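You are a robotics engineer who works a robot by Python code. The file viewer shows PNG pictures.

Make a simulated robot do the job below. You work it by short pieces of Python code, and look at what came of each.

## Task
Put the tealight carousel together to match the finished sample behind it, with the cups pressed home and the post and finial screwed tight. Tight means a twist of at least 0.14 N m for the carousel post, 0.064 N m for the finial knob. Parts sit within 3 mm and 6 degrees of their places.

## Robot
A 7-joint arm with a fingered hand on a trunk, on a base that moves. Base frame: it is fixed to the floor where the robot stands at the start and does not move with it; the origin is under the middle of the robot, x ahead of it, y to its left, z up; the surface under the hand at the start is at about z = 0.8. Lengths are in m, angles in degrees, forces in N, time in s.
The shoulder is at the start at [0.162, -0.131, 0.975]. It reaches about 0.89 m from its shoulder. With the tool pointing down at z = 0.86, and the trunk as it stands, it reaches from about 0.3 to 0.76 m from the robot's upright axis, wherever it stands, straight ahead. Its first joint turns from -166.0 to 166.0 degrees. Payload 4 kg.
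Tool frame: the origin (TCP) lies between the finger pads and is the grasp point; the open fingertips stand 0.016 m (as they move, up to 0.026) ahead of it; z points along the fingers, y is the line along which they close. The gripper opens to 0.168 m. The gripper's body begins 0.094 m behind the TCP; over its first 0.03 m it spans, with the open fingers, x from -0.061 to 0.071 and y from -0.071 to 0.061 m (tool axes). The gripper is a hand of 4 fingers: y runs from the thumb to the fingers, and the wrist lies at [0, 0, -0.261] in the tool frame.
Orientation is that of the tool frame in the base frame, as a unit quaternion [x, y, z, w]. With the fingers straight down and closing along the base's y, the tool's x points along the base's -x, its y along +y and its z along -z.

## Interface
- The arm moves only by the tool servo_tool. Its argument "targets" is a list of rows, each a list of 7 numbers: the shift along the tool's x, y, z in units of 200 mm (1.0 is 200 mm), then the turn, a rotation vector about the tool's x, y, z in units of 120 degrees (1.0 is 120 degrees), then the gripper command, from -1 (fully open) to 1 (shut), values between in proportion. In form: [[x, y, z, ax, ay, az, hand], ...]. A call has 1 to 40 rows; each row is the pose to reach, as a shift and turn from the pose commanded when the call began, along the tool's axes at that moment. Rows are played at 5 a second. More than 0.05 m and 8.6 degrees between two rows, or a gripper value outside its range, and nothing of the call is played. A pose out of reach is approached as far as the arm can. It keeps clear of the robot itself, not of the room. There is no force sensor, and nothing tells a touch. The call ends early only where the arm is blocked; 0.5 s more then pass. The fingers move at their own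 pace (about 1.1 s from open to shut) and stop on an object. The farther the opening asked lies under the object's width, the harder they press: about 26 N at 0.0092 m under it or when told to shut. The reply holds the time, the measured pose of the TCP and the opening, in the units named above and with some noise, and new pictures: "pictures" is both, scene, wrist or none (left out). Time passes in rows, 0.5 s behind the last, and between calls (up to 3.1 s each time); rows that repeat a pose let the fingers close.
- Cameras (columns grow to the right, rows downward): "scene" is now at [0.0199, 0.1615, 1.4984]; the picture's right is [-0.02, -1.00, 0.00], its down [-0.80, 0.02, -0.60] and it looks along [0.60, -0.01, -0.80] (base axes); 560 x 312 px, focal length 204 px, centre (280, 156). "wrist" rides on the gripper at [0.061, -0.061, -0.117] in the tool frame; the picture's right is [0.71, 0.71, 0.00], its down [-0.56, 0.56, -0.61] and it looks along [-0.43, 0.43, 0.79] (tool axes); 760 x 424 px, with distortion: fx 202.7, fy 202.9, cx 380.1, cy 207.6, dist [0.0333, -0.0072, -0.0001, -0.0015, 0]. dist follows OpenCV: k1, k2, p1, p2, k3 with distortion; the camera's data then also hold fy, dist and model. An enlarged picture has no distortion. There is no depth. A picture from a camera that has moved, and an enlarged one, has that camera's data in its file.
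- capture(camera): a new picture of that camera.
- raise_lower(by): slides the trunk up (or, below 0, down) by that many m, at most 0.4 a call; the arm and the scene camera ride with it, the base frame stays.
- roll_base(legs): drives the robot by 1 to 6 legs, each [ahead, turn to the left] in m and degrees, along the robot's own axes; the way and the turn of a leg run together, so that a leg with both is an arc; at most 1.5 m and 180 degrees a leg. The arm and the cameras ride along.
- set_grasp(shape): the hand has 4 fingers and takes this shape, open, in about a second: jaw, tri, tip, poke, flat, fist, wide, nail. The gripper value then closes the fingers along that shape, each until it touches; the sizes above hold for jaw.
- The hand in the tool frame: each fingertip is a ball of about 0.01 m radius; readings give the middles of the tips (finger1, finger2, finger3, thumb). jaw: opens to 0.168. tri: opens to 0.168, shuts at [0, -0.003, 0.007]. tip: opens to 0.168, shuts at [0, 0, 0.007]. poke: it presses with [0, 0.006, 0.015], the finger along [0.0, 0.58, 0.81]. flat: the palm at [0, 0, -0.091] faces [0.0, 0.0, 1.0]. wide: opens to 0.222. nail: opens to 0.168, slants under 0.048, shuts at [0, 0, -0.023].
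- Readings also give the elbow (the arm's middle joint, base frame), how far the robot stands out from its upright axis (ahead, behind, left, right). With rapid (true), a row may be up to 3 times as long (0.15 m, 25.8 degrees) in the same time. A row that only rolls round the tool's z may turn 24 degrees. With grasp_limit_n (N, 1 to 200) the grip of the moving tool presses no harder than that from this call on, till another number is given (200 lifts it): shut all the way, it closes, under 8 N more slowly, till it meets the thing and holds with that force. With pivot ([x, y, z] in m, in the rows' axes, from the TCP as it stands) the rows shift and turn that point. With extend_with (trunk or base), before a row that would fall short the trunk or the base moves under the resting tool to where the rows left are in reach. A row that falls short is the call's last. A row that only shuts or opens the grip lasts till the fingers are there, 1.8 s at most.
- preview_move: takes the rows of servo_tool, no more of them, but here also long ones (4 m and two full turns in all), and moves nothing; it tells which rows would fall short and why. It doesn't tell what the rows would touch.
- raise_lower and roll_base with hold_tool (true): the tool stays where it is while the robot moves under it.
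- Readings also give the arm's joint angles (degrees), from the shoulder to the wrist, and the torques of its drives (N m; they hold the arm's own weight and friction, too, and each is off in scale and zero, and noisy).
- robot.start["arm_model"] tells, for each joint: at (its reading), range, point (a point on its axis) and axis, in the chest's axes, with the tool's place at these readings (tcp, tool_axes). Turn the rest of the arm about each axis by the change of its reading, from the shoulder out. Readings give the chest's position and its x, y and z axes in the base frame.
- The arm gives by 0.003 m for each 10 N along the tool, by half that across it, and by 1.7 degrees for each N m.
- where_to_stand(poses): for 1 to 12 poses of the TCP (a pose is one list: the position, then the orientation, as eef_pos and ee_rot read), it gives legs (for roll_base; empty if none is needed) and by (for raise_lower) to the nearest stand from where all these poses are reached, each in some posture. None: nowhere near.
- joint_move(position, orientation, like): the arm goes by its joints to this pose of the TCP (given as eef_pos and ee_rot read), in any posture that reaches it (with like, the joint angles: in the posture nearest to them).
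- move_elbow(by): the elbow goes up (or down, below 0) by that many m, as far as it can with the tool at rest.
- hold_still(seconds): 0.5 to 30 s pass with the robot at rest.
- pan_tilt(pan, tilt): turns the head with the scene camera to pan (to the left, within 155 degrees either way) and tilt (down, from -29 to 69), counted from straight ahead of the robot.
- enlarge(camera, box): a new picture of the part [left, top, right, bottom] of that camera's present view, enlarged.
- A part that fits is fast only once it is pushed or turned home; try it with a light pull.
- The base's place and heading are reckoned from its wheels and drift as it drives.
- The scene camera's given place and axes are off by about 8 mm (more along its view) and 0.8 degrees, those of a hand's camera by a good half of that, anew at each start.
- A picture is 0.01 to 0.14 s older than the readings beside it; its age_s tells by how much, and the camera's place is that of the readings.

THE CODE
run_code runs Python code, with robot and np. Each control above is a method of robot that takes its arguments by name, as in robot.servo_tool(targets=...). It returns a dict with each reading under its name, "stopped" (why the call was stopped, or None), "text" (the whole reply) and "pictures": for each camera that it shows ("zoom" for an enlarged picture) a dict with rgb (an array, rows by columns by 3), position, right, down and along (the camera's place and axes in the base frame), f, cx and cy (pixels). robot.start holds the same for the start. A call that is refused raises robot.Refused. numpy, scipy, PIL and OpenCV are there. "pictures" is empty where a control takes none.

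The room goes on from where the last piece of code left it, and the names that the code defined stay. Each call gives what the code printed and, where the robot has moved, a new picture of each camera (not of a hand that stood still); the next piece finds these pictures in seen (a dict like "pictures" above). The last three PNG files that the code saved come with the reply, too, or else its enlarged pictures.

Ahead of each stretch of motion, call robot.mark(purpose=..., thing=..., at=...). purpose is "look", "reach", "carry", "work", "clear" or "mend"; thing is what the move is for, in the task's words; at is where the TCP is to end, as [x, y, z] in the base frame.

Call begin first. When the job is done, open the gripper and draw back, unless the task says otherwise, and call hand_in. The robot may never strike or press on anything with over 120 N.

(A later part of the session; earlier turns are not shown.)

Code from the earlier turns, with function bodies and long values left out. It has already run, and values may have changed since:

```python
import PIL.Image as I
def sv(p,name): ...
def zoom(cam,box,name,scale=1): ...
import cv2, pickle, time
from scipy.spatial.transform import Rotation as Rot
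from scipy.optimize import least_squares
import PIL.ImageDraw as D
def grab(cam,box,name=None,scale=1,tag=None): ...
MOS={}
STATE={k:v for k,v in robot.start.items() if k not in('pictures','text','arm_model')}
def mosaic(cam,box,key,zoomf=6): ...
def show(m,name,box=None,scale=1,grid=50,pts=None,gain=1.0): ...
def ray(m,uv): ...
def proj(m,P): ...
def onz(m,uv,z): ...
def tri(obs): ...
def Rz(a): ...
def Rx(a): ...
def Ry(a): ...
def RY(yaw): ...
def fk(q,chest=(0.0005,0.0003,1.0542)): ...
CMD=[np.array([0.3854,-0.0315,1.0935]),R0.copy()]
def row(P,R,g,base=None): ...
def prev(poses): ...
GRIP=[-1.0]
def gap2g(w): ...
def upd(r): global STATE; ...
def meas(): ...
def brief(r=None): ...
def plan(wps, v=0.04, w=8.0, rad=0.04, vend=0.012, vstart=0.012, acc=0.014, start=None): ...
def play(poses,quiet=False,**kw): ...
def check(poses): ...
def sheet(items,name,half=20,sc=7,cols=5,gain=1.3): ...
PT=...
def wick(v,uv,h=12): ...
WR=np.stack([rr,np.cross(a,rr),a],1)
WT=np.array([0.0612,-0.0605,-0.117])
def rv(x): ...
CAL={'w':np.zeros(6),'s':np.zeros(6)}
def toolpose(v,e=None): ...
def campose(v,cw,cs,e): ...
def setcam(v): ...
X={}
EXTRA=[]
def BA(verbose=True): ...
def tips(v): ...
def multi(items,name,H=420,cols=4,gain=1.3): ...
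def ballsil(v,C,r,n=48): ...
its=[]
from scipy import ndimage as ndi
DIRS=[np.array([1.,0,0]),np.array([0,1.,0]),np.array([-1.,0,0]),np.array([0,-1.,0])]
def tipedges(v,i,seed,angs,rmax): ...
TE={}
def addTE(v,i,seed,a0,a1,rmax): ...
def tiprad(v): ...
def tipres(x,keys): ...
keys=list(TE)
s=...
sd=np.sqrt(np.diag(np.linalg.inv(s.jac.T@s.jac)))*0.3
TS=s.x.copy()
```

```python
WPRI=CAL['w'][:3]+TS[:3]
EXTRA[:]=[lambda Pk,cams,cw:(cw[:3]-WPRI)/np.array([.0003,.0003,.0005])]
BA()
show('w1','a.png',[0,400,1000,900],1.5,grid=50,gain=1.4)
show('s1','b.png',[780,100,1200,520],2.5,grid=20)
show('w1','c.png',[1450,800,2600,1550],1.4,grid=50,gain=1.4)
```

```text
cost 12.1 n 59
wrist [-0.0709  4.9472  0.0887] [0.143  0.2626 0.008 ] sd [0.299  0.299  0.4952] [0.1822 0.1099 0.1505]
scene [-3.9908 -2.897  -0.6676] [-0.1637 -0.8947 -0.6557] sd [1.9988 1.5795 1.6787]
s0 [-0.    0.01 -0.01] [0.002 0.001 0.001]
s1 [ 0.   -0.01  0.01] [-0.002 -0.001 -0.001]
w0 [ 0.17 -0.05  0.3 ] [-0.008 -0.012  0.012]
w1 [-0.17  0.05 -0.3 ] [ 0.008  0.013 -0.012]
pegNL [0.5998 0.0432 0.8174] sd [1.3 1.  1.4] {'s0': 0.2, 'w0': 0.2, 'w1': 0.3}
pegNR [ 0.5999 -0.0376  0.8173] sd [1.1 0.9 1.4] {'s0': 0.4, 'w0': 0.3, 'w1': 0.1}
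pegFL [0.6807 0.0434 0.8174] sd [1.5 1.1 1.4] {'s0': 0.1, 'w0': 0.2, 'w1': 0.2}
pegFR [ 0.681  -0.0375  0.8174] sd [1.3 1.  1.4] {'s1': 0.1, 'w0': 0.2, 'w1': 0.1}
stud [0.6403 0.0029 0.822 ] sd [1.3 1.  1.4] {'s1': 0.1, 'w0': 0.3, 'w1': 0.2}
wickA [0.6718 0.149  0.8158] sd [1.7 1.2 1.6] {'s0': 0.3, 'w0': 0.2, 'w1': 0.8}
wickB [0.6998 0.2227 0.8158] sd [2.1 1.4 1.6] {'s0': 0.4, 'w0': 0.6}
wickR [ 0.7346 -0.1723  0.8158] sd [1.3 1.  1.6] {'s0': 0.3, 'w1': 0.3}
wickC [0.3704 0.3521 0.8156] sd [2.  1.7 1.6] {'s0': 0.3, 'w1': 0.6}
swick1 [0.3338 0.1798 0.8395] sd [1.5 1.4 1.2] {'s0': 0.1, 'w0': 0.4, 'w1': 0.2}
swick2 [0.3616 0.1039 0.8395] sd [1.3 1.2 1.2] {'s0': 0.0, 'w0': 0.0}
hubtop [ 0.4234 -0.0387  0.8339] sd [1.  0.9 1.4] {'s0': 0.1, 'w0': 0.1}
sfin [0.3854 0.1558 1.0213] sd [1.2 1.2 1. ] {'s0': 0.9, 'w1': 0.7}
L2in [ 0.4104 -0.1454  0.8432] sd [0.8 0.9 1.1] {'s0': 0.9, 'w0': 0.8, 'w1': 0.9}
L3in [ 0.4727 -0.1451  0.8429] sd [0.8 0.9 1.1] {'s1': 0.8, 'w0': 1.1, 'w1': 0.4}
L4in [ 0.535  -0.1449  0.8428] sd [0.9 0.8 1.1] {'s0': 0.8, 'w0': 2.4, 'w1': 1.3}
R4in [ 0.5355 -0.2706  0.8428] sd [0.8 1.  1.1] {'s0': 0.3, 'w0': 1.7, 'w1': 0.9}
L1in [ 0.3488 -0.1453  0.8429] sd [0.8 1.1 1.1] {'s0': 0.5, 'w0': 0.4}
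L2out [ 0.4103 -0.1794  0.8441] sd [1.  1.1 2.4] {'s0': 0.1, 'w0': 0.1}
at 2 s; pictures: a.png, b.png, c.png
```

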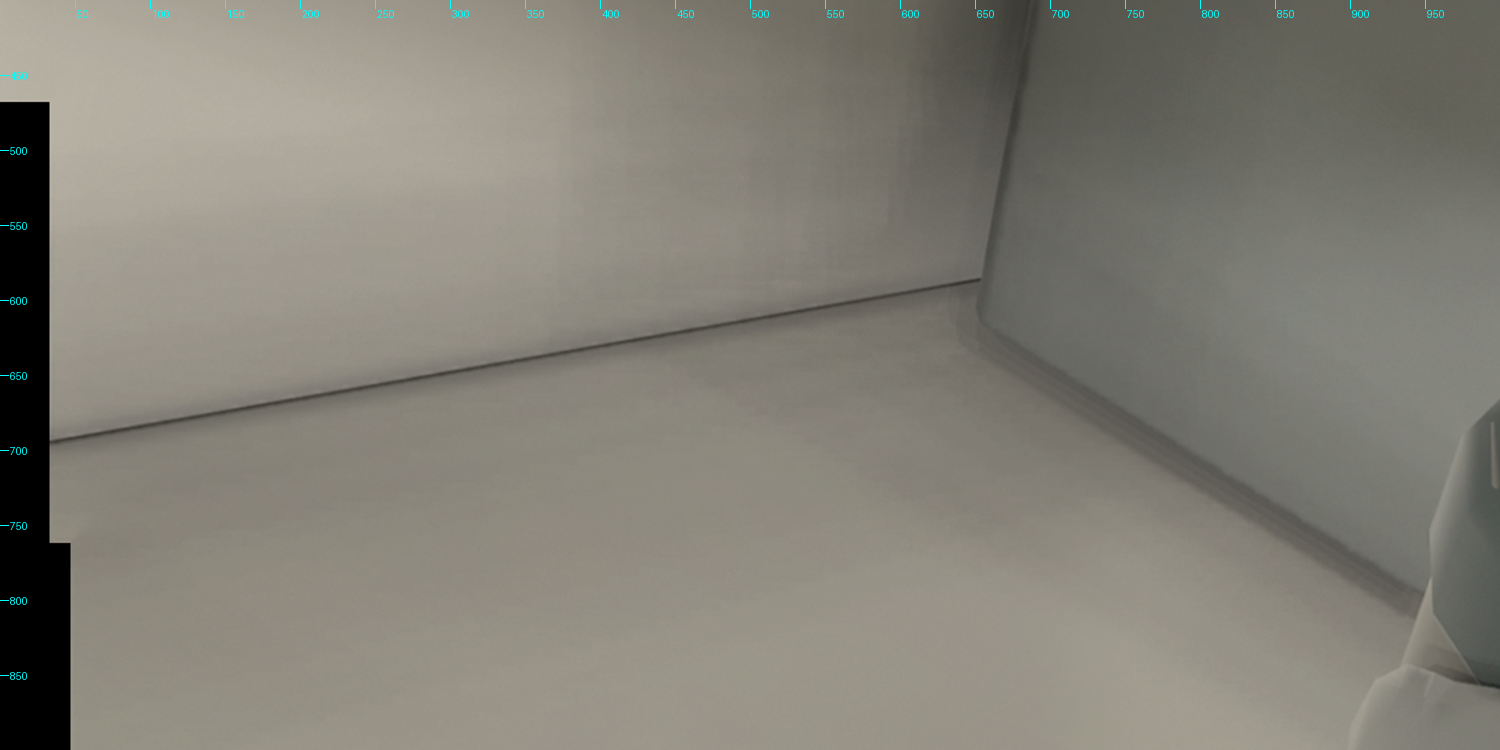

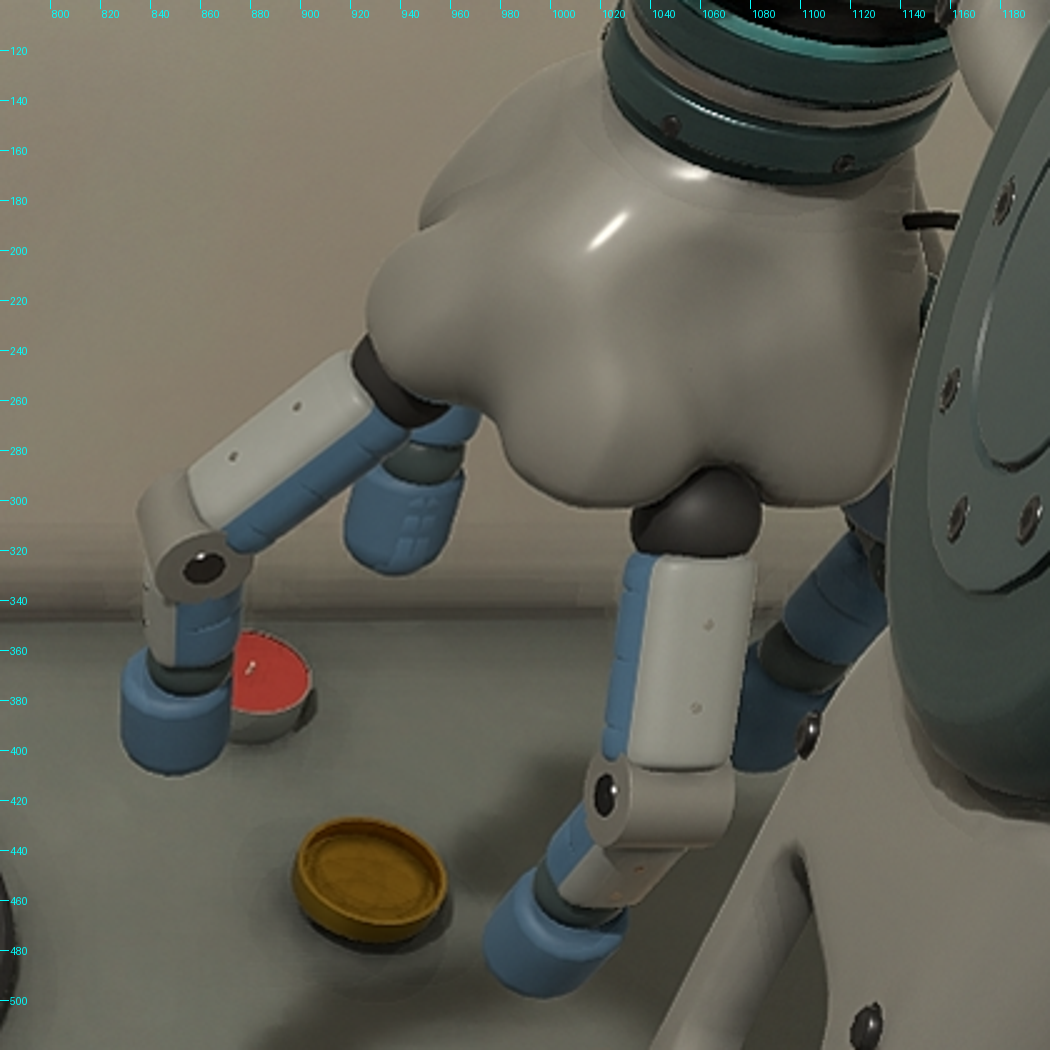

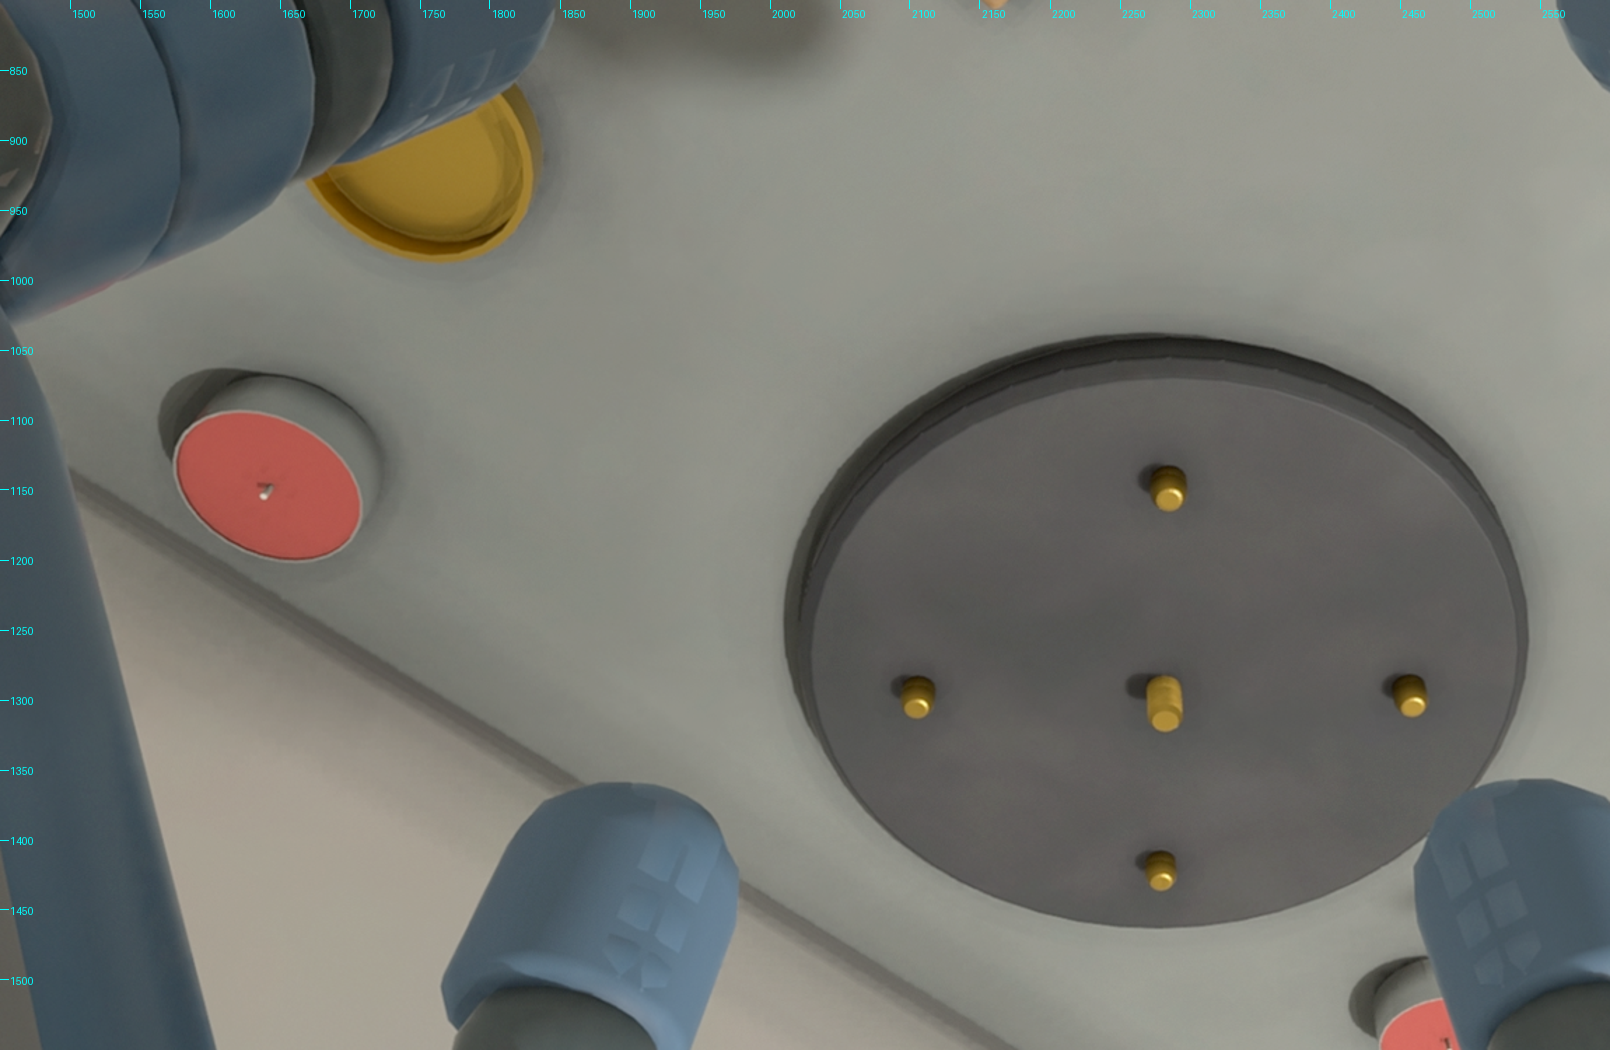

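```python
def az(v,uvs):
    out=[]
    for uv in uvs:
        o,d=ray(v,uv);out.append(np.arctan2(d[1],d[0]))
    return o[:2],np.array(out)
o1,a1=az('w1',[(33,694.5),(653,586)]);o2,a2=az('s0',[(1155.4,82),(1177,47)]);print(np.degrees(a1),np.degrees(a2))
d1=np.array([np.cos(a1.mean()),np.sin(a1.mean())]);d2=np.array([np.cos(a2.mean()),np.sin(a2.mean())])
t=np.linalg.solve(np.c_[d1,-d2],o2-o1);print('wall corner',o1+t[0]*d1)
print('table corner',tri([('w1',(651,613)),('s0',(1155.4,82))]),onz('w1',(651,613),0.797),onz('w1',(1500,1135),0.797),onz('s0',(700,79),0.797))
def onplane(v,uv,n,c):
    o,d=ray(v,uv);return o+d*(c-o@n)/(d@n)
P,R=toolpose('s1')
for uv in[(861.5,326.5)]: print('knuckle s1',R.T@(onplane('s1',uv,np.array([1,0,0]),P[0]-0.012)-P))
print('base ball s1',R.T@(onplane('s1',(945,245),np.array([1,0,0]),P[0])-P))
print('knuckle f1 s1',R.T@(onplane('s1',(1022,417.5),np.array([0,1,0]),P[1]+0.012)-P), 'ball',R.T@(onplane('s1',(1058.5,304),np.array([0,1,0]),P[1])-P))
P,R=toolpose('s0')
print('knuckle s0',R.T@(onplane('s0',(753.5,129.5),np.array([1,0,0]),P[0]-0.012)-P),R.T@(onplane('s0',(956.5,256),np.array([0,1,0]),P[1]+0.012)-P))
def signal(c,kind):
    c=c.astype(np.float32);S=c.sum(2)+15
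    if kind=='red': return (c[...,0]-c[...,1])/S*400
    if kind=='brass': return (c[...,0]*.6+c[...,1]*.4-c[...,2])/S*400
    if kind=='lum': return 60*np.log(S)
    if kind=='blue': return (c[...,2]-c[...,0])/S*400
def circ(C,r,angs,R=np.eye(3)):
    a=np.radians(np.asarray(angs,float));return np.asarray(C)+r*np.stack([np.cos(a),np.sin(a),0*a],1)@R.T
def edges(v,q,nrm,kind,pol,win,minG=1.0,sm=0.8):
    m=MOS[v];lo=np.floor(q.min(0)-win-8).astype(int);hi=np.ceil(q.max(0)+win+8).astype(int)
    c=np.asarray(I.fromarray(m['rgb']).crop([*lo,*hi]));s=cv2.GaussianBlur(signal(c,kind),(0,0),sm)
    t=np.arange(-win,win+.01,0.25);out=[]
    for p,n in zip(q,nrm):
        tg=np.array([-n[1],n[0]])
        pr=np.mean([ndi.map_coordinates(s,[p[1]-lo[1]-.5+t*n[1]+k*tg[1],p[0]-lo[0]-.5+t*n[0]+k*tg[0]],order=1) for k in(-1,0,1)],0)
        g=np.gradient(pr,t);g=np.abs(g) if pol==0 else g*pol;k=g.argmax()
        if g[k]<minG or k<2 or k>len(t)-3: continue
        a=k;b=k
        while a>0 and g[a-1]>0.5*g[k]: a-=1
        while b<len(t)-1 and g[b+1]>0.5*g[k]: b+=1
        w=g[a:b+1]-0.5*g[k];out.append(p+n*(w*t[a:b+1]).sum()/w.sum())
    return np.array(out).reshape(-1,2)
def cedges(v,C,r,angs,kind,pol,win,**kw):
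    angs=np.asarray(angs,float);q=proj(v,circ(C,r,angs));tg=proj(v,circ(C,r,angs+.5))-proj(v,circ(C,r,angs-.5));n=np.stack([tg[:,1],-tg[:,0]],1);n/=np.linalg.norm(n,axis=1)[:,None]
    n*=np.sign(((q-proj(v,C))*n).sum(1))[:,None]
    return edges(v,q,n,kind,pol,win,**kw)
def away(v,C): d=np.asarray(C)-MOS[v]['position'];return np.degrees(np.arctan2(d[1],d[0]))
def cres(v,E,C,r):
    Q=np.array([onz(v,e,C[2]) for e in E]);d=Q-C;u=d/np.linalg.norm(d,axis=1)[:,None]
    tg=proj(v,C+r*u+1e-4*np.cross([0,0,1],u))-proj(v,C+r*u);n=np.stack([tg[:,1],-tg[:,0]],1);n/=np.linalg.norm(n,axis=1)[:,None]
    return ((E-proj(v,C+r*u))*n).sum(1)
def cfit(obs,C,r,fix=''):
    x0=np.r_[C,r];fr=[i for i,c in enumerate('xyzr') if c not in fix]
    def f(y):
        x=x0.copy();x[fr]=y;return np.concatenate([cres(v,E,x[:3],x[3]) for v,E in obs if len(E)])
    s=least_squares(f,x0[fr],loss='cauchy',f_scale=0.7,x_scale=1e-3);x0[fr]=s.x
    return x0[:3],x0[3],round(float(np.median(np.abs(s.fun))),2)
def cauto(views,C,r,kind,pol,wins=(8,4,3),fix='',arc=(-180,180),name=None,**kw):
    C=np.array(C,float)
    for w in wins:
        obs=[(v,cedges(v,C,r,away(v,C)+np.arange(arc[0],arc[1],5),kind,pol,w*(0.5 if v[0]=='s' else 1)+.5,**kw)) for v in views]
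        C,r,e=cfit(obs,C,r,fix)
    if name: multi([(v,proj(v,C),int(1.4*np.ptp(proj(v,circ(C,r,np.arange(0,360,20))),axis=0).max()/2),[E,proj(v,circ(C,r,np.arange(2,360,10)))]) for v,E in obs],name,500,min(3,len(obs)))
    return C,round(r,5),e
print('tlR',cauto(['s0','w1'],X['wickR']-[0,0,.003],.0185,'red',-1,name='a.png'))
print('base top',cauto(['s1','w0','w1'],[.6403,.0029,.810],.084,'lum',1,arc=(-70,70),fix='xy',name='b.png'))
print('base bot',cauto(['s1','w0','w1'],[.6403,.0029,.797],.087,'lum',1,arc=(110,250),fix='xy',name='c.png'))
```

```text
[-36.999  -37.0024] [-37.6483 -37.6499]
wall corner [ 0.8148 -0.4463]
table corner (array([ 0.7928, -0.4262,  0.7758]), [np.float64(2.5), np.float64(2.5)]) [ 0.775  -0.4101  0.797 ] [ 0.7748 -0.2051  0.797 ] [ 0.7741 -0.0365  0.797 ]
knuckle s1 [ 0.012   0.0785 -0.0519]
base ball s1 [-0.      0.045  -0.0958]
knuckle f1 s1 [ 0.0801  0.012  -0.0527] ball [ 0.0446 -0.     -0.0953]
knuckle s0 [ 0.012   0.0767 -0.0515] [ 0.0795  0.012  -0.0535]
tlR (array([ 0.7344, -0.1723,  0.8131]), np.float64(0.01845), 0.13)
base top (array([0.6403, 0.0029, 0.8078]), np.float64(0.0847), 0.2)
base bot (array([0.6403, 0.0029, 0.7985]), np.float64(0.08522), 0.31)
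at 2 s; pictures: a.png, b.png, c.png
```

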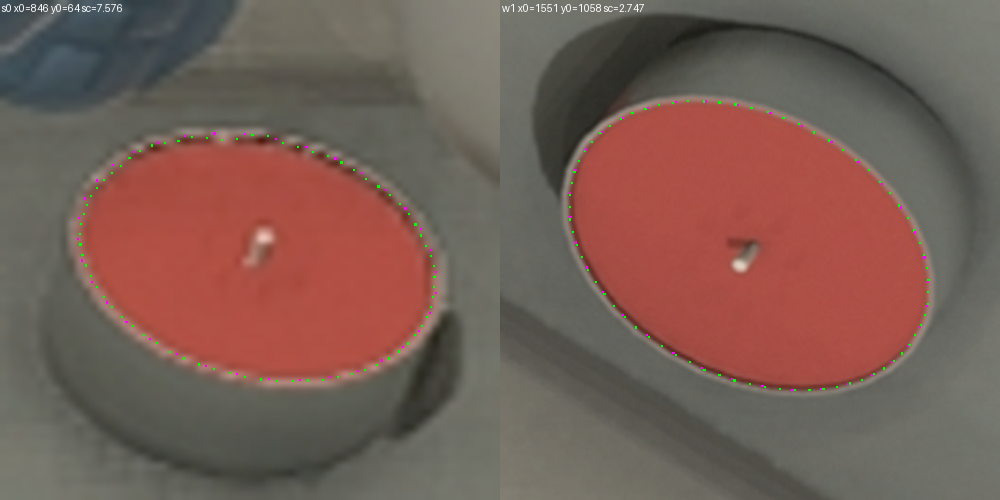

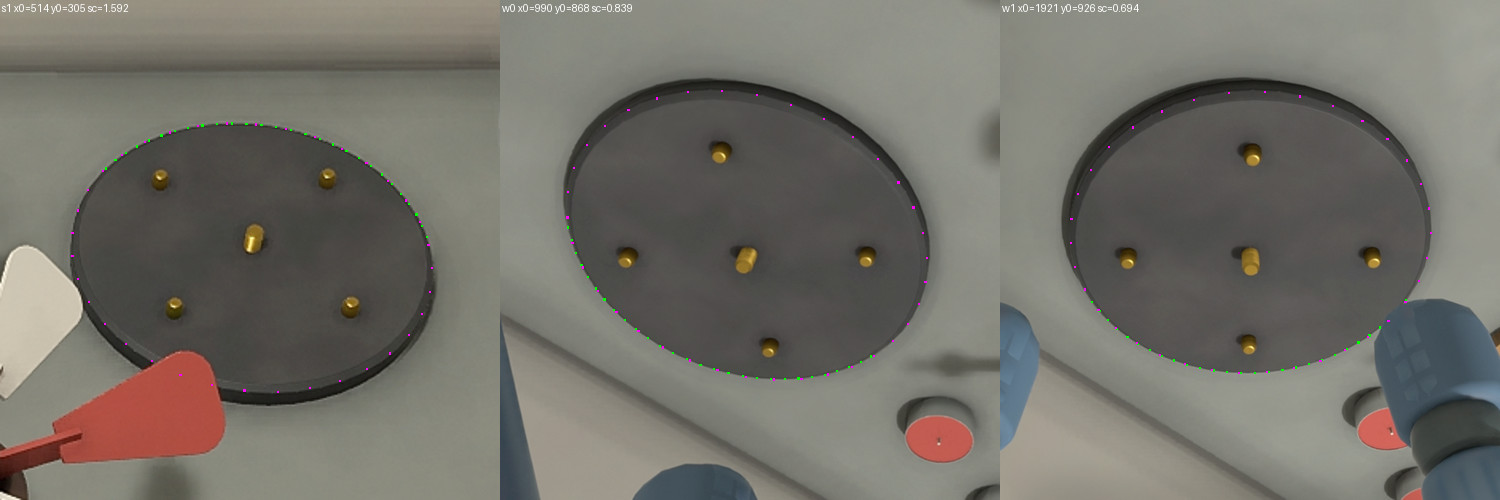

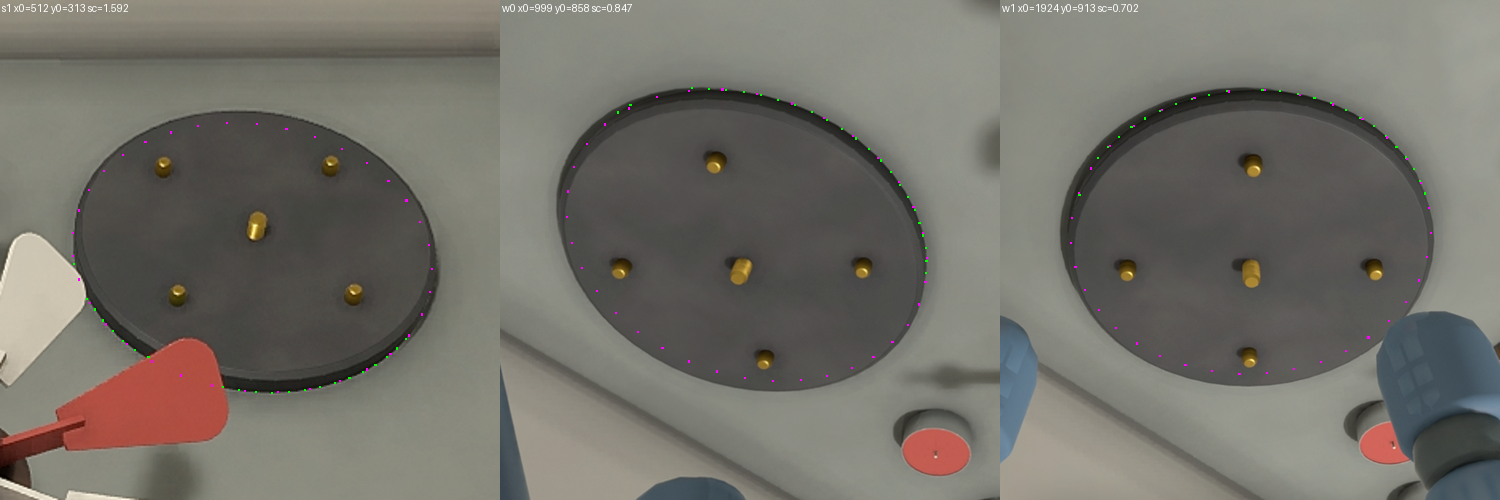

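```python
OB={}
print('cupR',r:=cauto(['s1','w1'],onz('s1',(928,448.5),0.811),.022,'brass',-1,arc=(-85,85),name='a.png'));OB['cupR']=r[0];zc=r[0][2];rc_=r[1]
print('cupA',r:=cauto(['s0','w0'],onz('s0',(258.5,163),zc),.022,'brass',-1,arc=(-85,85),name='b.png'));OB['cupA']=r[0]
for k,uv in[('cupB',(315.5,247)),('cupC',(177.5,323.5))]:
    r=cauto(['s0'],onz('s0',uv,zc),rc_,'brass',-1,arc=(-85,85),fix='zr');print(k,r);OB[k]=r[0]
print('cupC bottom',cauto(['s0'],OB['cupC']-[0,0,.009],rc_,'brass',-1,arc=(110,250),fix='xy'))
for k in 'ABCR': OB['tl'+k]=X['wick'+k]-[0,0,.0027]
show('w0','c.png',[1560,1220,1800,1708],2.4,grid=20,gain=1.3)
```

```text
cupR (array([ 0.6476, -0.1902,  0.8137]), np.float64(0.02195), 0.11)
cupA (array([0.6648, 0.3164, 0.8149]), np.float64(0.0212), 0.17)
cupB (array([0.5804, 0.2674, 0.8137]), np.float64(0.02195), 0.2)
cupC (array([0.5136, 0.3582, 0.8137]), np.float64(0.02195), 0.16)
cupC bottom (array([0.5136, 0.3582, 0.8013]), np.float64(0.01855), 0.31)
at 2 s; pictures: a.png, b.png, c.png
```

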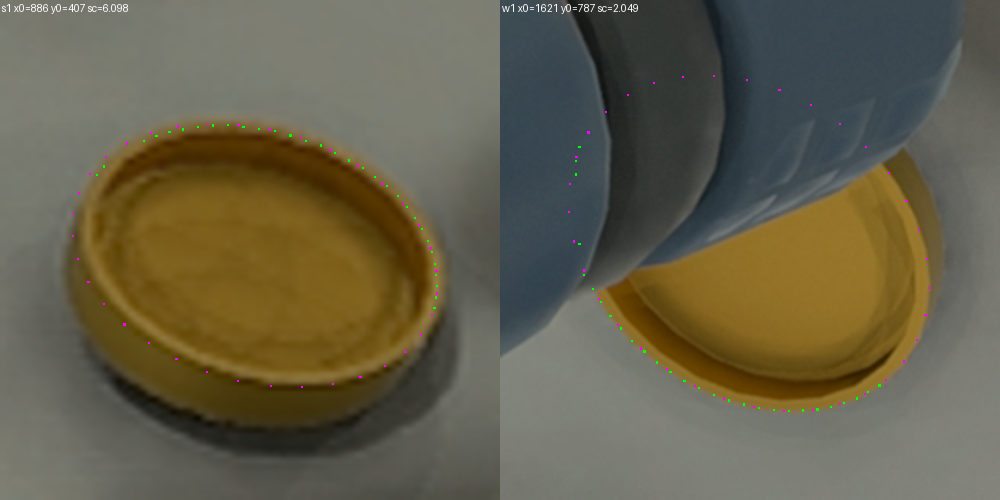

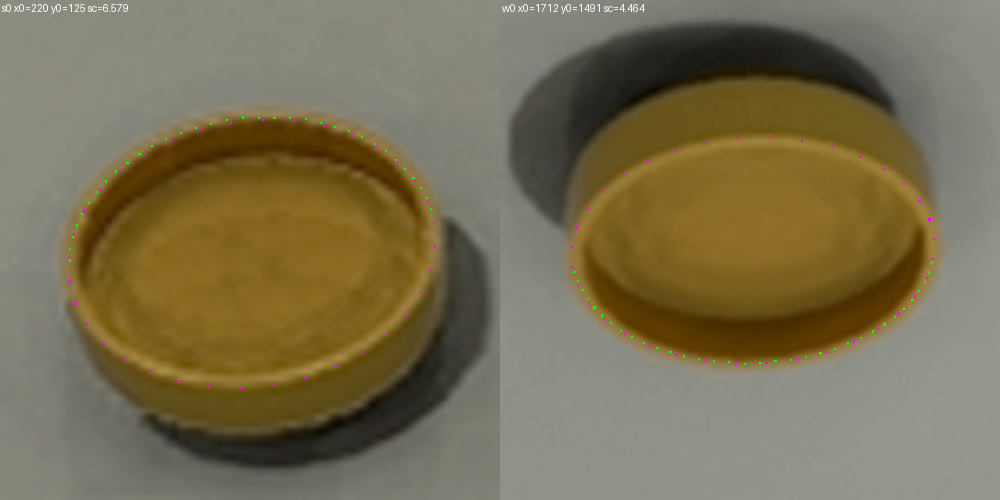

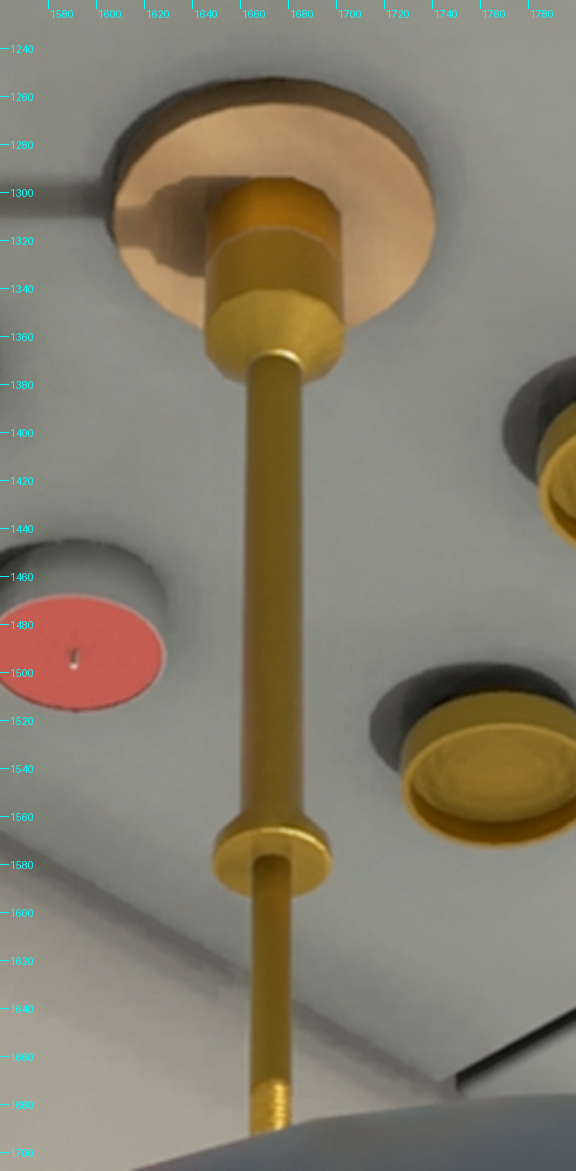

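```python
def signal(c,kind):
    c=c.astype(np.float32);S=c.sum(2)+15
    if kind=='red': return (c[...,0]-c[...,1])
    if kind=='brass': return (c[...,0]*.5+c[...,1]*.5-c[...,2])
    if kind=='lum': return S/3
    if kind=='blue': return (c[...,2]-c[...,0])
    if kind=='B': return c[...,2]
print('cupR',r:=cauto(['s1','w1'],OB['cupR'],.022,'brass',-1,arc=(-65,85),wins=(4,3)));OB['cupR']=r[0];zc=r[0][2];rc_=r[1]
print('cupA',r:=cauto(['s0','w0'],OB['cupA'],.022,'brass',-1,arc=(-85,85),wins=(4,3)));OB['cupA']=r[0]
for k in['cupB','cupC']:
    r=cauto(['s0'],OB[k],rc_,'brass',-1,arc=(-85,85),fix='zr');print(k,r);OB[k]=r[0]
C=tri([('s0',(446,108.5)),('w0',(1673,1579))]);print(C)
r=cauto(['s0','w0'],C[0],.010,'brass',-1,arc=(-90,90),wins=(4,3),name='a.png');print('collar',r);OB['collar']=r[0]
def onaxis(v,uv,xy):
    o,d=ray(v,uv);t=((np.asarray(xy)[:2]-o[:2])@d[:2])/(d[:2]@d[:2]);Q=o+t*d;return round(Q[2],4),round(1000*np.cross(d[:2]/np.linalg.norm(d[:2]),Q[:2]-xy[:2]),1)
print('post top',onaxis('s0',(445.3,54),OB['collar']),'thread start',onaxis('s0',(445.6,64),OB['collar']))
r=cauto(['s0','w0'],[*OB['collar'][:2],0.805],.03,'red',-1,arc=(-100,100),wins=(8,4,3),name='b.png');print('stand',r);OB['stand']=r[0]
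r=cauto(['s0','w0'],X['hubtop']-[0,0,.011],.029,'red',-1,arc=(-85,85),wins=(8,4,3),name='c.png');print('hub',r);OB['hub']=r[0]
for uv in[(1674,1360),(1674,1335),(1674,1314),(1674,1371)]: print(onaxis('w0',uv,OB['collar']))
print('finial',onz('s0',(160,413.3),0.835),onz('s0',(160,413.3),0.825),onz('s0',(165,427),0.812))
```

```text
cupR (array([ 0.6462, -0.1901,  0.8163]), np.float64(0.0217), 0.1)
cupA (array([0.6649, 0.3165, 0.8152]), np.float64(0.022), 0.29)
cupB (array([0.5824, 0.2678, 0.8137]), np.float64(0.0217), 0.04)
cupC (array([0.5154, 0.3588, 0.8137]), np.float64(0.0217), 0.05)
(array([0.5885, 0.1718, 0.946 ]), [np.float64(0.2), np.float64(0.2)])
collar (array([0.5882, 0.1718, 0.9465]), np.float64(0.00881), 0.12)
post top (np.float64(0.9925), np.float64(-0.0)) thread start (np.float64(0.9844), np.float64(-0.1))
stand (array([0.5888, 0.1718, 0.8058]), np.float64(0.03002), 0.12)
hub (array([ 0.4235, -0.0387,  0.8214]), np.float64(0.02915), 0.1)
(np.float64(0.835), np.float64(-0.4))
(np.float64(0.8195), np.float64(-0.5))
(np.float64(0.8058), np.float64(-0.6))
(np.float64(0.8417), np.float64(-0.4))
finial [0.4299 0.3545 0.835 ] [0.436  0.3573 0.825 ] [0.4335 0.3563 0.812 ]
at 2 s; pictures: a.png, b.png, c.png
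```

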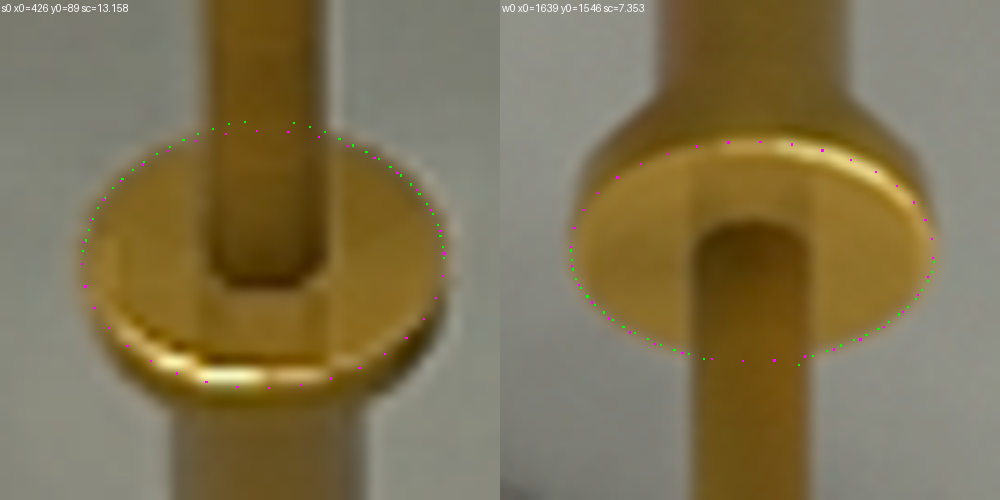

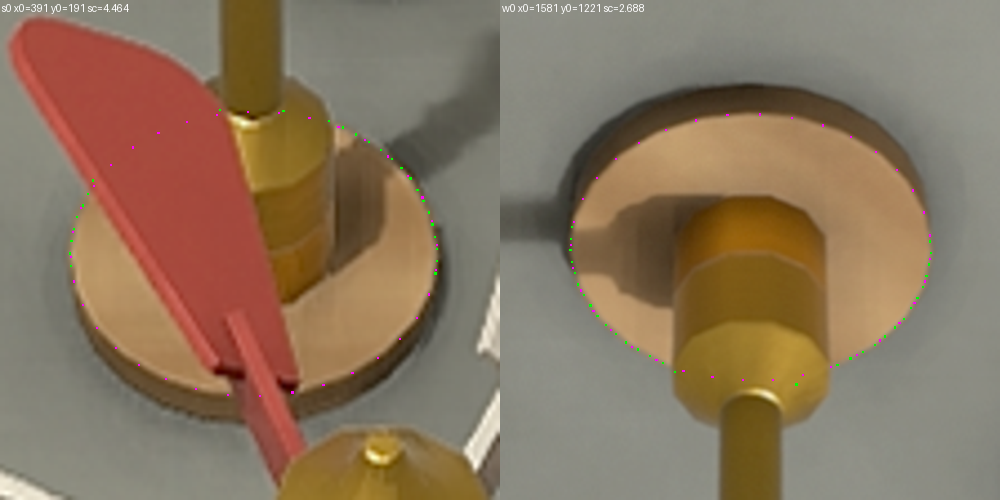

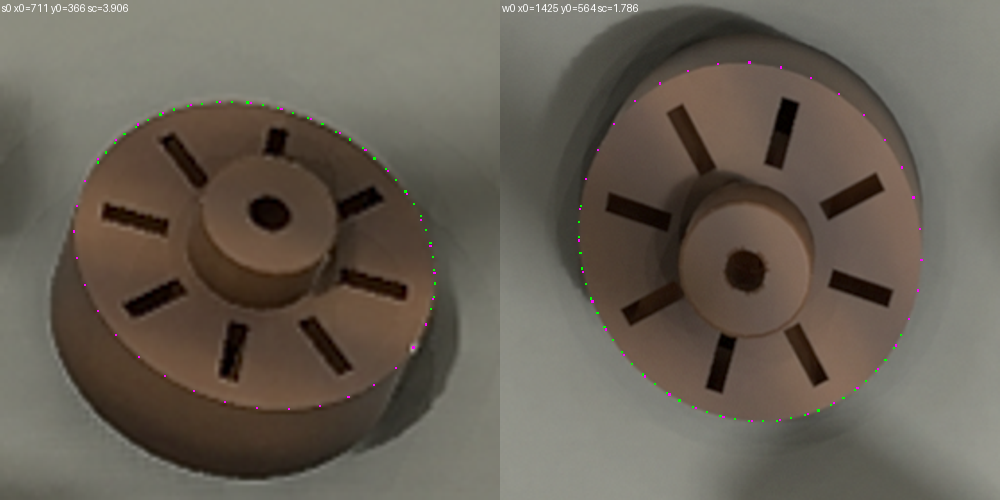

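```python
m=mosaic('scene',[260,0,560,312],'s1b',zoomf=3);setcam('s1b')
tcp,Rr,pts,ax=fk(STATE['joint angles'],STATE['chest position']);print(tcp,pts)
def cyl(C,a,r,n=36):
    a=a/np.linalg.norm(a);u=np.cross(a,[.3,.1,.9]);u/=np.linalg.norm(u);w=np.cross(a,u);t=np.linspace(0,2*np.pi,n,endpoint=False)[:,None];return C+r*(np.cos(t)*u+np.sin(t)*w)
Q=np.vstack([pts,cyl(pts[2]+ax[2]*0.06,ax[2],0.055),cyl(pts[3]+ax[3]*0.06,ax[3],0.055),cyl(pts[1],ax[1],0.055),cyl(pts[0],ax[0],0.08),cyl(pts[5]+ax[5]*.04,ax[5],0.04)])
show('s1b','a.png',scale=1.3,pts=proj('s1b',Q),grid=100,gain=1.3)
show('w1','b.png',[3250,1050,4554,1979],1.1,grid=100,gain=1.3)
S=X['sfin']
for uv in[(288,388),(665,385),(655,290),(300,277),(372,487),(520,508)]:
    Q=onz('s0',uv,0.984);print(Q,np.linalg.norm((Q-S)[:2]))
```

```text
[ 0.5299 -0.1288  1.0001] [[ 0.0605  0.0004  0.8945]
 [ 0.2191 -0.0486  0.9745]
 [ 0.2191 -0.0486  1.0543]
 [ 0.256  -0.0582  1.3163]
 [ 0.4614 -0.1113  1.2843]
 [ 0.5303 -0.129   1.2609]
 [ 0.5302 -0.1289  1.1909]]
[0.3531 0.2501 0.984 ] 0.0996824784586705
[0.354  0.0614 0.984 ] 0.0995089924651342
[0.4136 0.0605 0.984 ] 0.09941600654948542
[0.4234 0.2492 0.984 ] 0.10078700956961006
[0.2973 0.2059 0.984 ] 0.10136476833681564
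[0.286  0.1363 0.984 ] 0.10130411706435856
at 2 s; pictures: a.png, b.png
```

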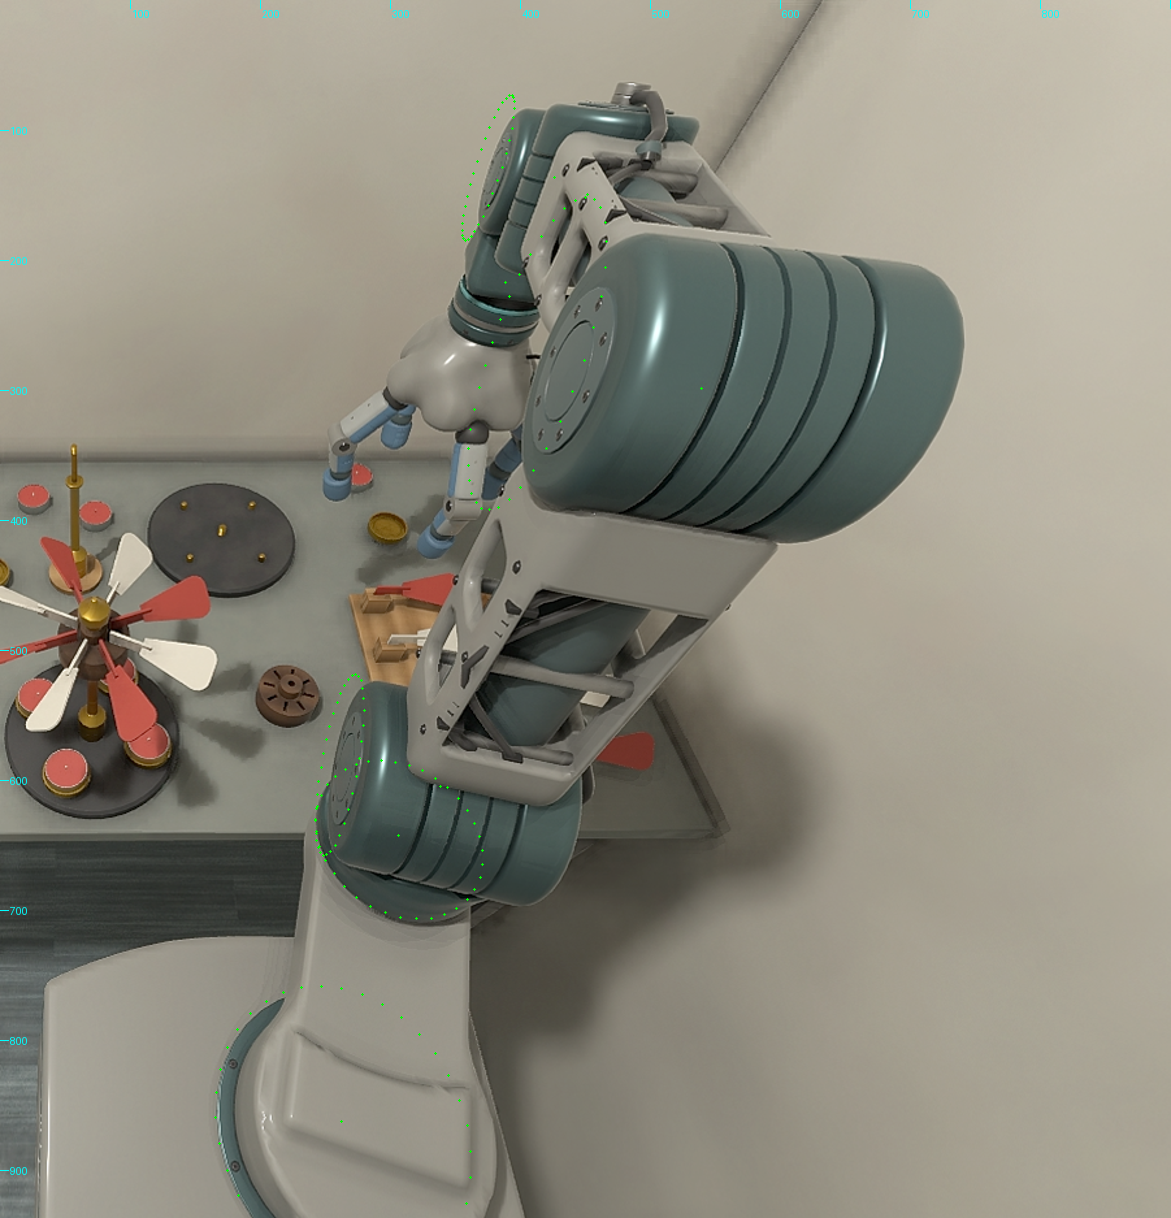

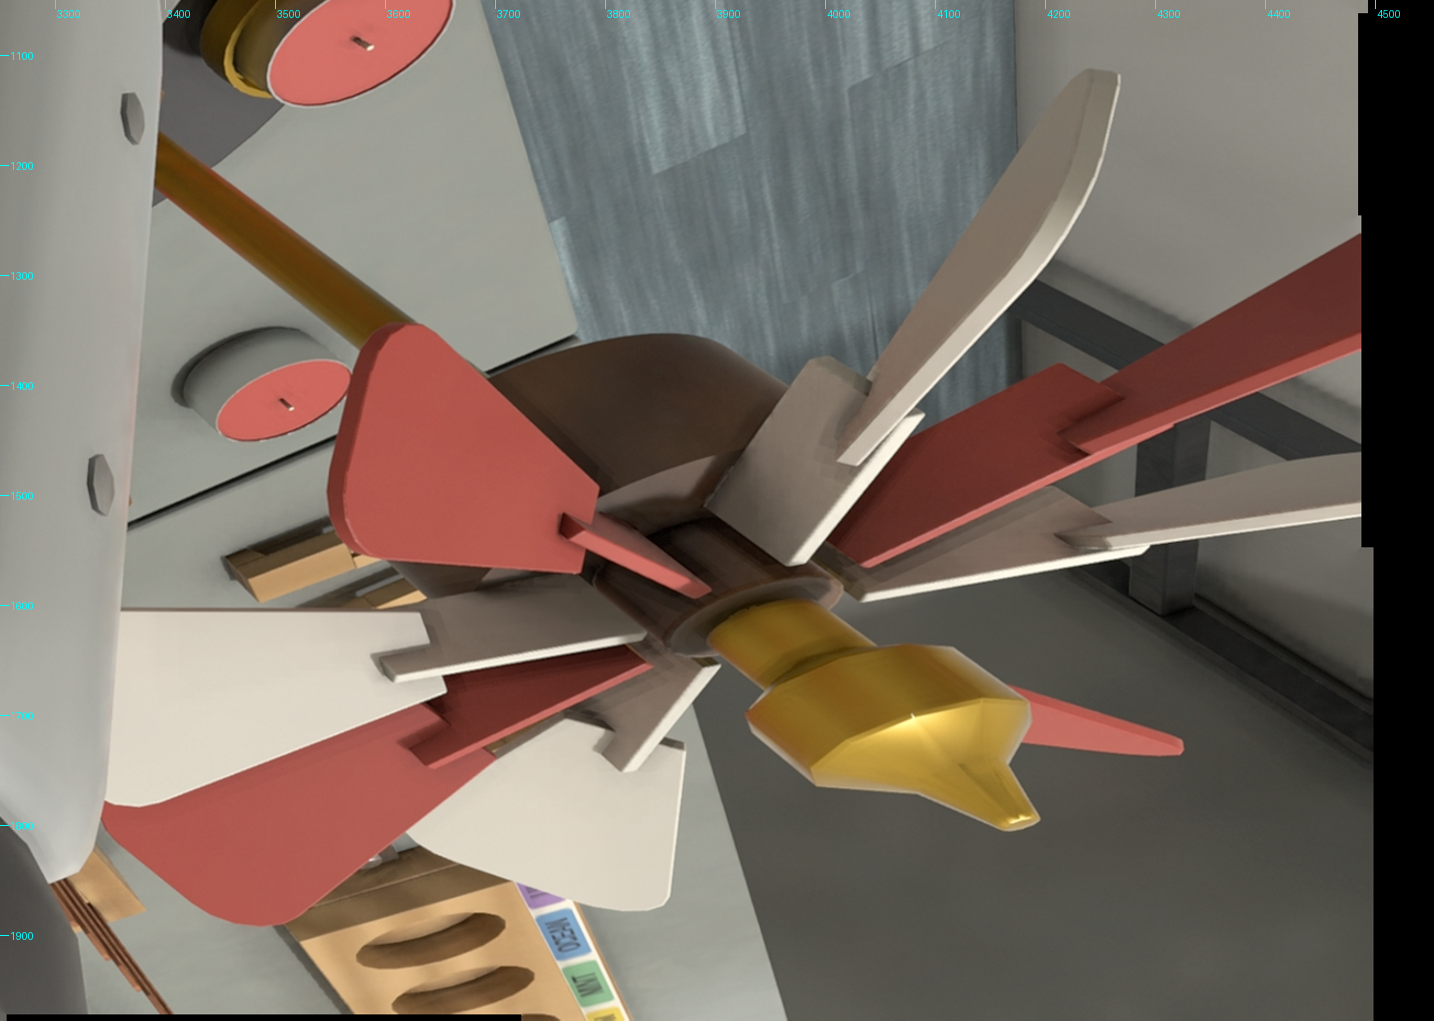

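```python
ZT=0.798;WALL=[0.785]
POST=[np.array([0.5885,0.1718]),0.9925];SAMP=X['sfin'][:2].copy()
def handpts(g,shape='jaw'):
    r=0.009+0.168*(1-g)/4;out=[]
    B=np.array([0.045,-0.096]);T=np.array([r,0.007]);d=np.linalg.norm(T-B);a=(d*d+.0553**2-.061**2)/(2*d);h=np.sqrt(max(.0553**2-a*a,0));u=(T-B)/d;K=B+a*u+h*np.array([u[1],-u[0]])
    for i,Dd in enumerate(DIRS):
        if shape!='jaw' and i in(0,2):
            for t in np.linspace(0,1,8): out.append([*(Dd*(0.045+0.08*t))[:2],-0.096+0.07*t,0.016])
            continue
        for A_,B_,r0,r1 in((B,K,.015,.017),(K,T+[.003,-.002],.015,.012)):
            for t in np.linspace(0,1,5): p=A_+(B_-A_)*t;out.append([*(Dd*p[0])[:2],p[1],r0+(r1-r0)*t])
    for a in np.radians(np.arange(0,360,30)):
        out.append([.043*np.cos(a),.043*np.sin(a),-.112,.022]);out.append([.03*np.cos(a),.03*np.sin(a),-.14,.025])
    for z in(-.17,-.2,-.23,-.26): out.append([0,0,z,.05])
    out+=[[.066,-.062,-.123,.022],[.05,-.048,-.14,.014],[.058,-.055,-.16,.01],[0,0,0.002,0.018]]
    return np.array(out)
def cylsd(Q,c,r,z0,z1):
    dr=np.linalg.norm(Q[:,:2]-c[:2],axis=1)-r;dz=np.maximum(z0-Q[:,2],Q[:,2]-z1)
    return np.hypot(np.maximum(dr,0),np.maximum(dz,0))+np.minimum(np.maximum(dr,dz),0)
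def boxsd(Q,lo,hi):
    d=np.maximum(np.array(lo)-Q,Q-np.array(hi));return np.linalg.norm(np.maximum(d,0),axis=1)+np.minimum(d.max(1),0)
OBS={'post':lambda Q:np.minimum(cylsd(Q,POST[0],.005,.8,POST[1]),cylsd(Q,POST[0],.009,POST[1]-.054,POST[1]-.046)),
'sample':lambda Q:np.minimum.reduce([cylsd(Q,SAMP,.103,.962,.998),cylsd(Q,SAMP,.015,.8,1.023),cylsd(Q,SAMP,.086,.79,.84)]),
'wall':lambda Q:np.minimum(WALL[0]-Q[:,0],Q[:,1]+0.42),
'rack':lambda Q:boxsd(Q,[.32,-.365,.79],[.558,-.125,.855]),
'pots':lambda Q:boxsd(Q,[.25,.44,.79],[.78,1,.87])}
def clear(poses,shape='jaw',skip=(),start=True):
    res={};pp=([(CMD[0],CMD[1],GRIP[0])] if start is True else [])+list(poses);dense=[]
    for a,b in zip(pp[:-1],pp[1:]):
        for t in(.33,.67,1): dense.append((a[0]+(b[0]-a[0])*t,a[1]@rv(t*Rot.from_matrix(a[1].T@b[1]).as_rotvec()),a[2]+(b[2]-a[2])*t))
    for P,R,g in dense or pp:
        H=handpts(g,shape);Q=H[:,:3]@R.T+P
        for k,f in OBS.items():
            if k in skip: continue
            d=(f(Q)-H[:,3]).min()
            if k not in res or d<res[k][0]: res[k]=(d,P)
    print('clear:',{k:(round(1000*d),list(np.round(P,2).tolist())) if d<0.025 else round(1000*d) for k,(d,P) in res.items()})
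    return min(d for d,P in res.values())
def wview(key,pts,zoomf=6,pad=30):
    # wrist mosaic that covers the given base-frame points
    P,R=meas();o=P+R@(WT+CAL['w'][:3]);Rc=R@WR@rv(CAL['w'][3:]);d=(np.array(pts)-o)@Rc;x=d[:,:2]/d[:,2:];r2=(x**2).sum(1,keepdims=True)
    uv=x*(1+.0333*r2-.0072*r2*r2)*202.8+[380.1,207.6]
    lo=np.maximum(uv.min(0)-pad/6,0);hi=np.minimum(uv.max(0)+pad/6,[760,424])
    m=mosaic('wrist',[*lo,*hi],key,zoomf);setcam(key);return m
def sview(key,pts,pad=5):
    m0=MOS['s0'];d=np.array(pts)-(m0['position']+np.array(STATE['chest position'])-[0.0005,0.0003,1.0542]);uv=np.stack([d@m0['right'],d@m0['down']],1)/(d@m0['along'])[:,None]*204+[280,156]
    c=(uv.min(0)+uv.max(0))/2;h=np.maximum(np.ptp(uv,axis=0)/2+pad,[46.6,26])
    m=mosaic('scene',[*(c-h),*(c+h)],key);setcam(key);return m
OB['cupR']=np.array([0.647,-0.1901,0.8147])
ps=plan([([0.647,-0.190,0.905],RY(-30),gap2g(0.066)),([0.647,-0.190,0.86],None,None)])
clear(ps)
if check(ps): r=play(ps)
```

```text
clear: {'post': 216, 'sample': 145, 'wall': 60, 'rack': 33, 'pots': 508}
8 rows: every row is in reach
t 4.3 P [ 0.6451 -0.1901  0.8609] err mm [-1.9 -0.1  0.9] rot err [-0.22  0.06 -0.02] gap 0.0647 stopped None
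  q [15.6, 3.0, 37.3, 84.5, 0.3, 58.3, -78.7] tau [0.3, 0.09, -14.89, -5.42, 0.12, -0.05, -0.06] chest [0.0007, 0.0003, 1.0542] base [0.0025, 0.0016, -0.2]
  tips [[0.0426, -0.0002, 0.0069], [-0.0001, 0.0412, 0.007], [-0.0423, 0.0009, 0.0063], [-0.0001, -0.0416, 0.0066]]
at 4 s; pictures: scene, wrist
```

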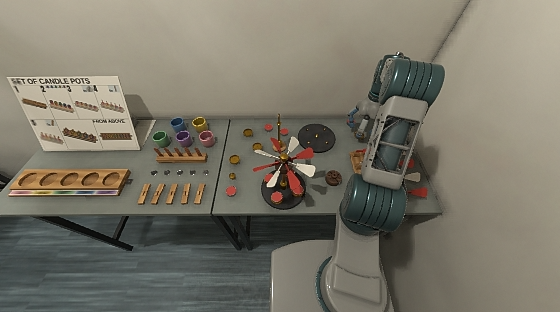

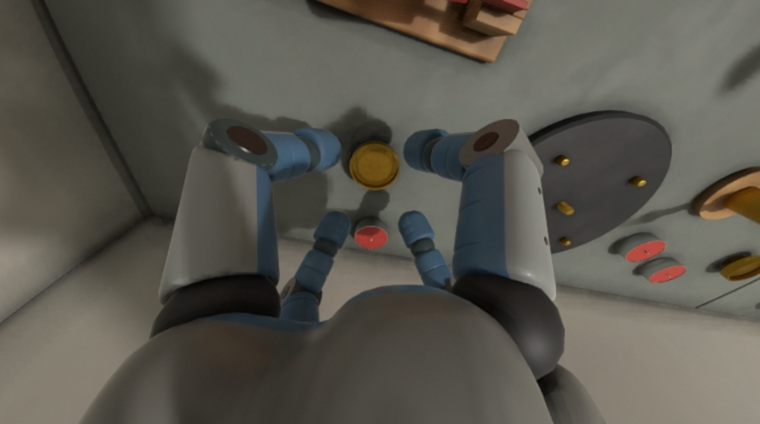

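```python
upd(robot.hold_still(seconds=0.5));brief()
m=mosaic('wrist',[290,105,720,295],'w2');setcam('w2');print(m['nom']['position'],m['position'],meas()[0]+meas()[1]@WT)
m=mosaic('wrist',[0,190,190,330],'w2b',3);setcam('w2b')
def autopts(v,keys):
    its=[]
    for k in keys:
        uv=proj(v,X[k]);its.append((k,v,uv))
    return its
sheet(autopts('w2',['pegNL','pegNR','pegFR','stud','wickA','wickB','wickR']),'a.png',half=40,sc=4,cols=4)
show('w2b','b.png',scale=1.8,grid=50,gain=1.4)
print(cauto(['w2'],OB['cupR'],.0223,'brass',-1,arc=(-90,90),wins=(12,6,4),fix='z',name='c.png'))
```

```text
t 4.8 P [ 0.6462 -0.1901  0.8611] err mm [-0.8 -0.1  1.1] rot err [-0.25 -0.05 -0.02] gap 0.0651 stopped None
  q [15.6, 3.0, 37.2, 84.6, 0.3, 58.2, -78.8] tau [0.5, 0.06, -14.67, -5.56, 0.0, 0.02, -0.04] chest [0.0005, 0.0003, 1.0542] base [0.0025, 0.0016, -0.2]
  tips [[0.0426, -0.0002, 0.0069], [-0.0001, 0.0412, 0.007], [-0.0423, 0.0009, 0.0063], [0.0, -0.043, 0.0078]]
[ 0.5621 -0.2106  0.9766] [ 0.5654 -0.2071  0.978 ] [ 0.5628 -0.2114  0.9781]
(array([ 0.6464, -0.1901,  0.8147]), np.float64(0.02209), 0.12)
at 5 s; pictures: scene, wrist, a.png, b.png, c.png
```

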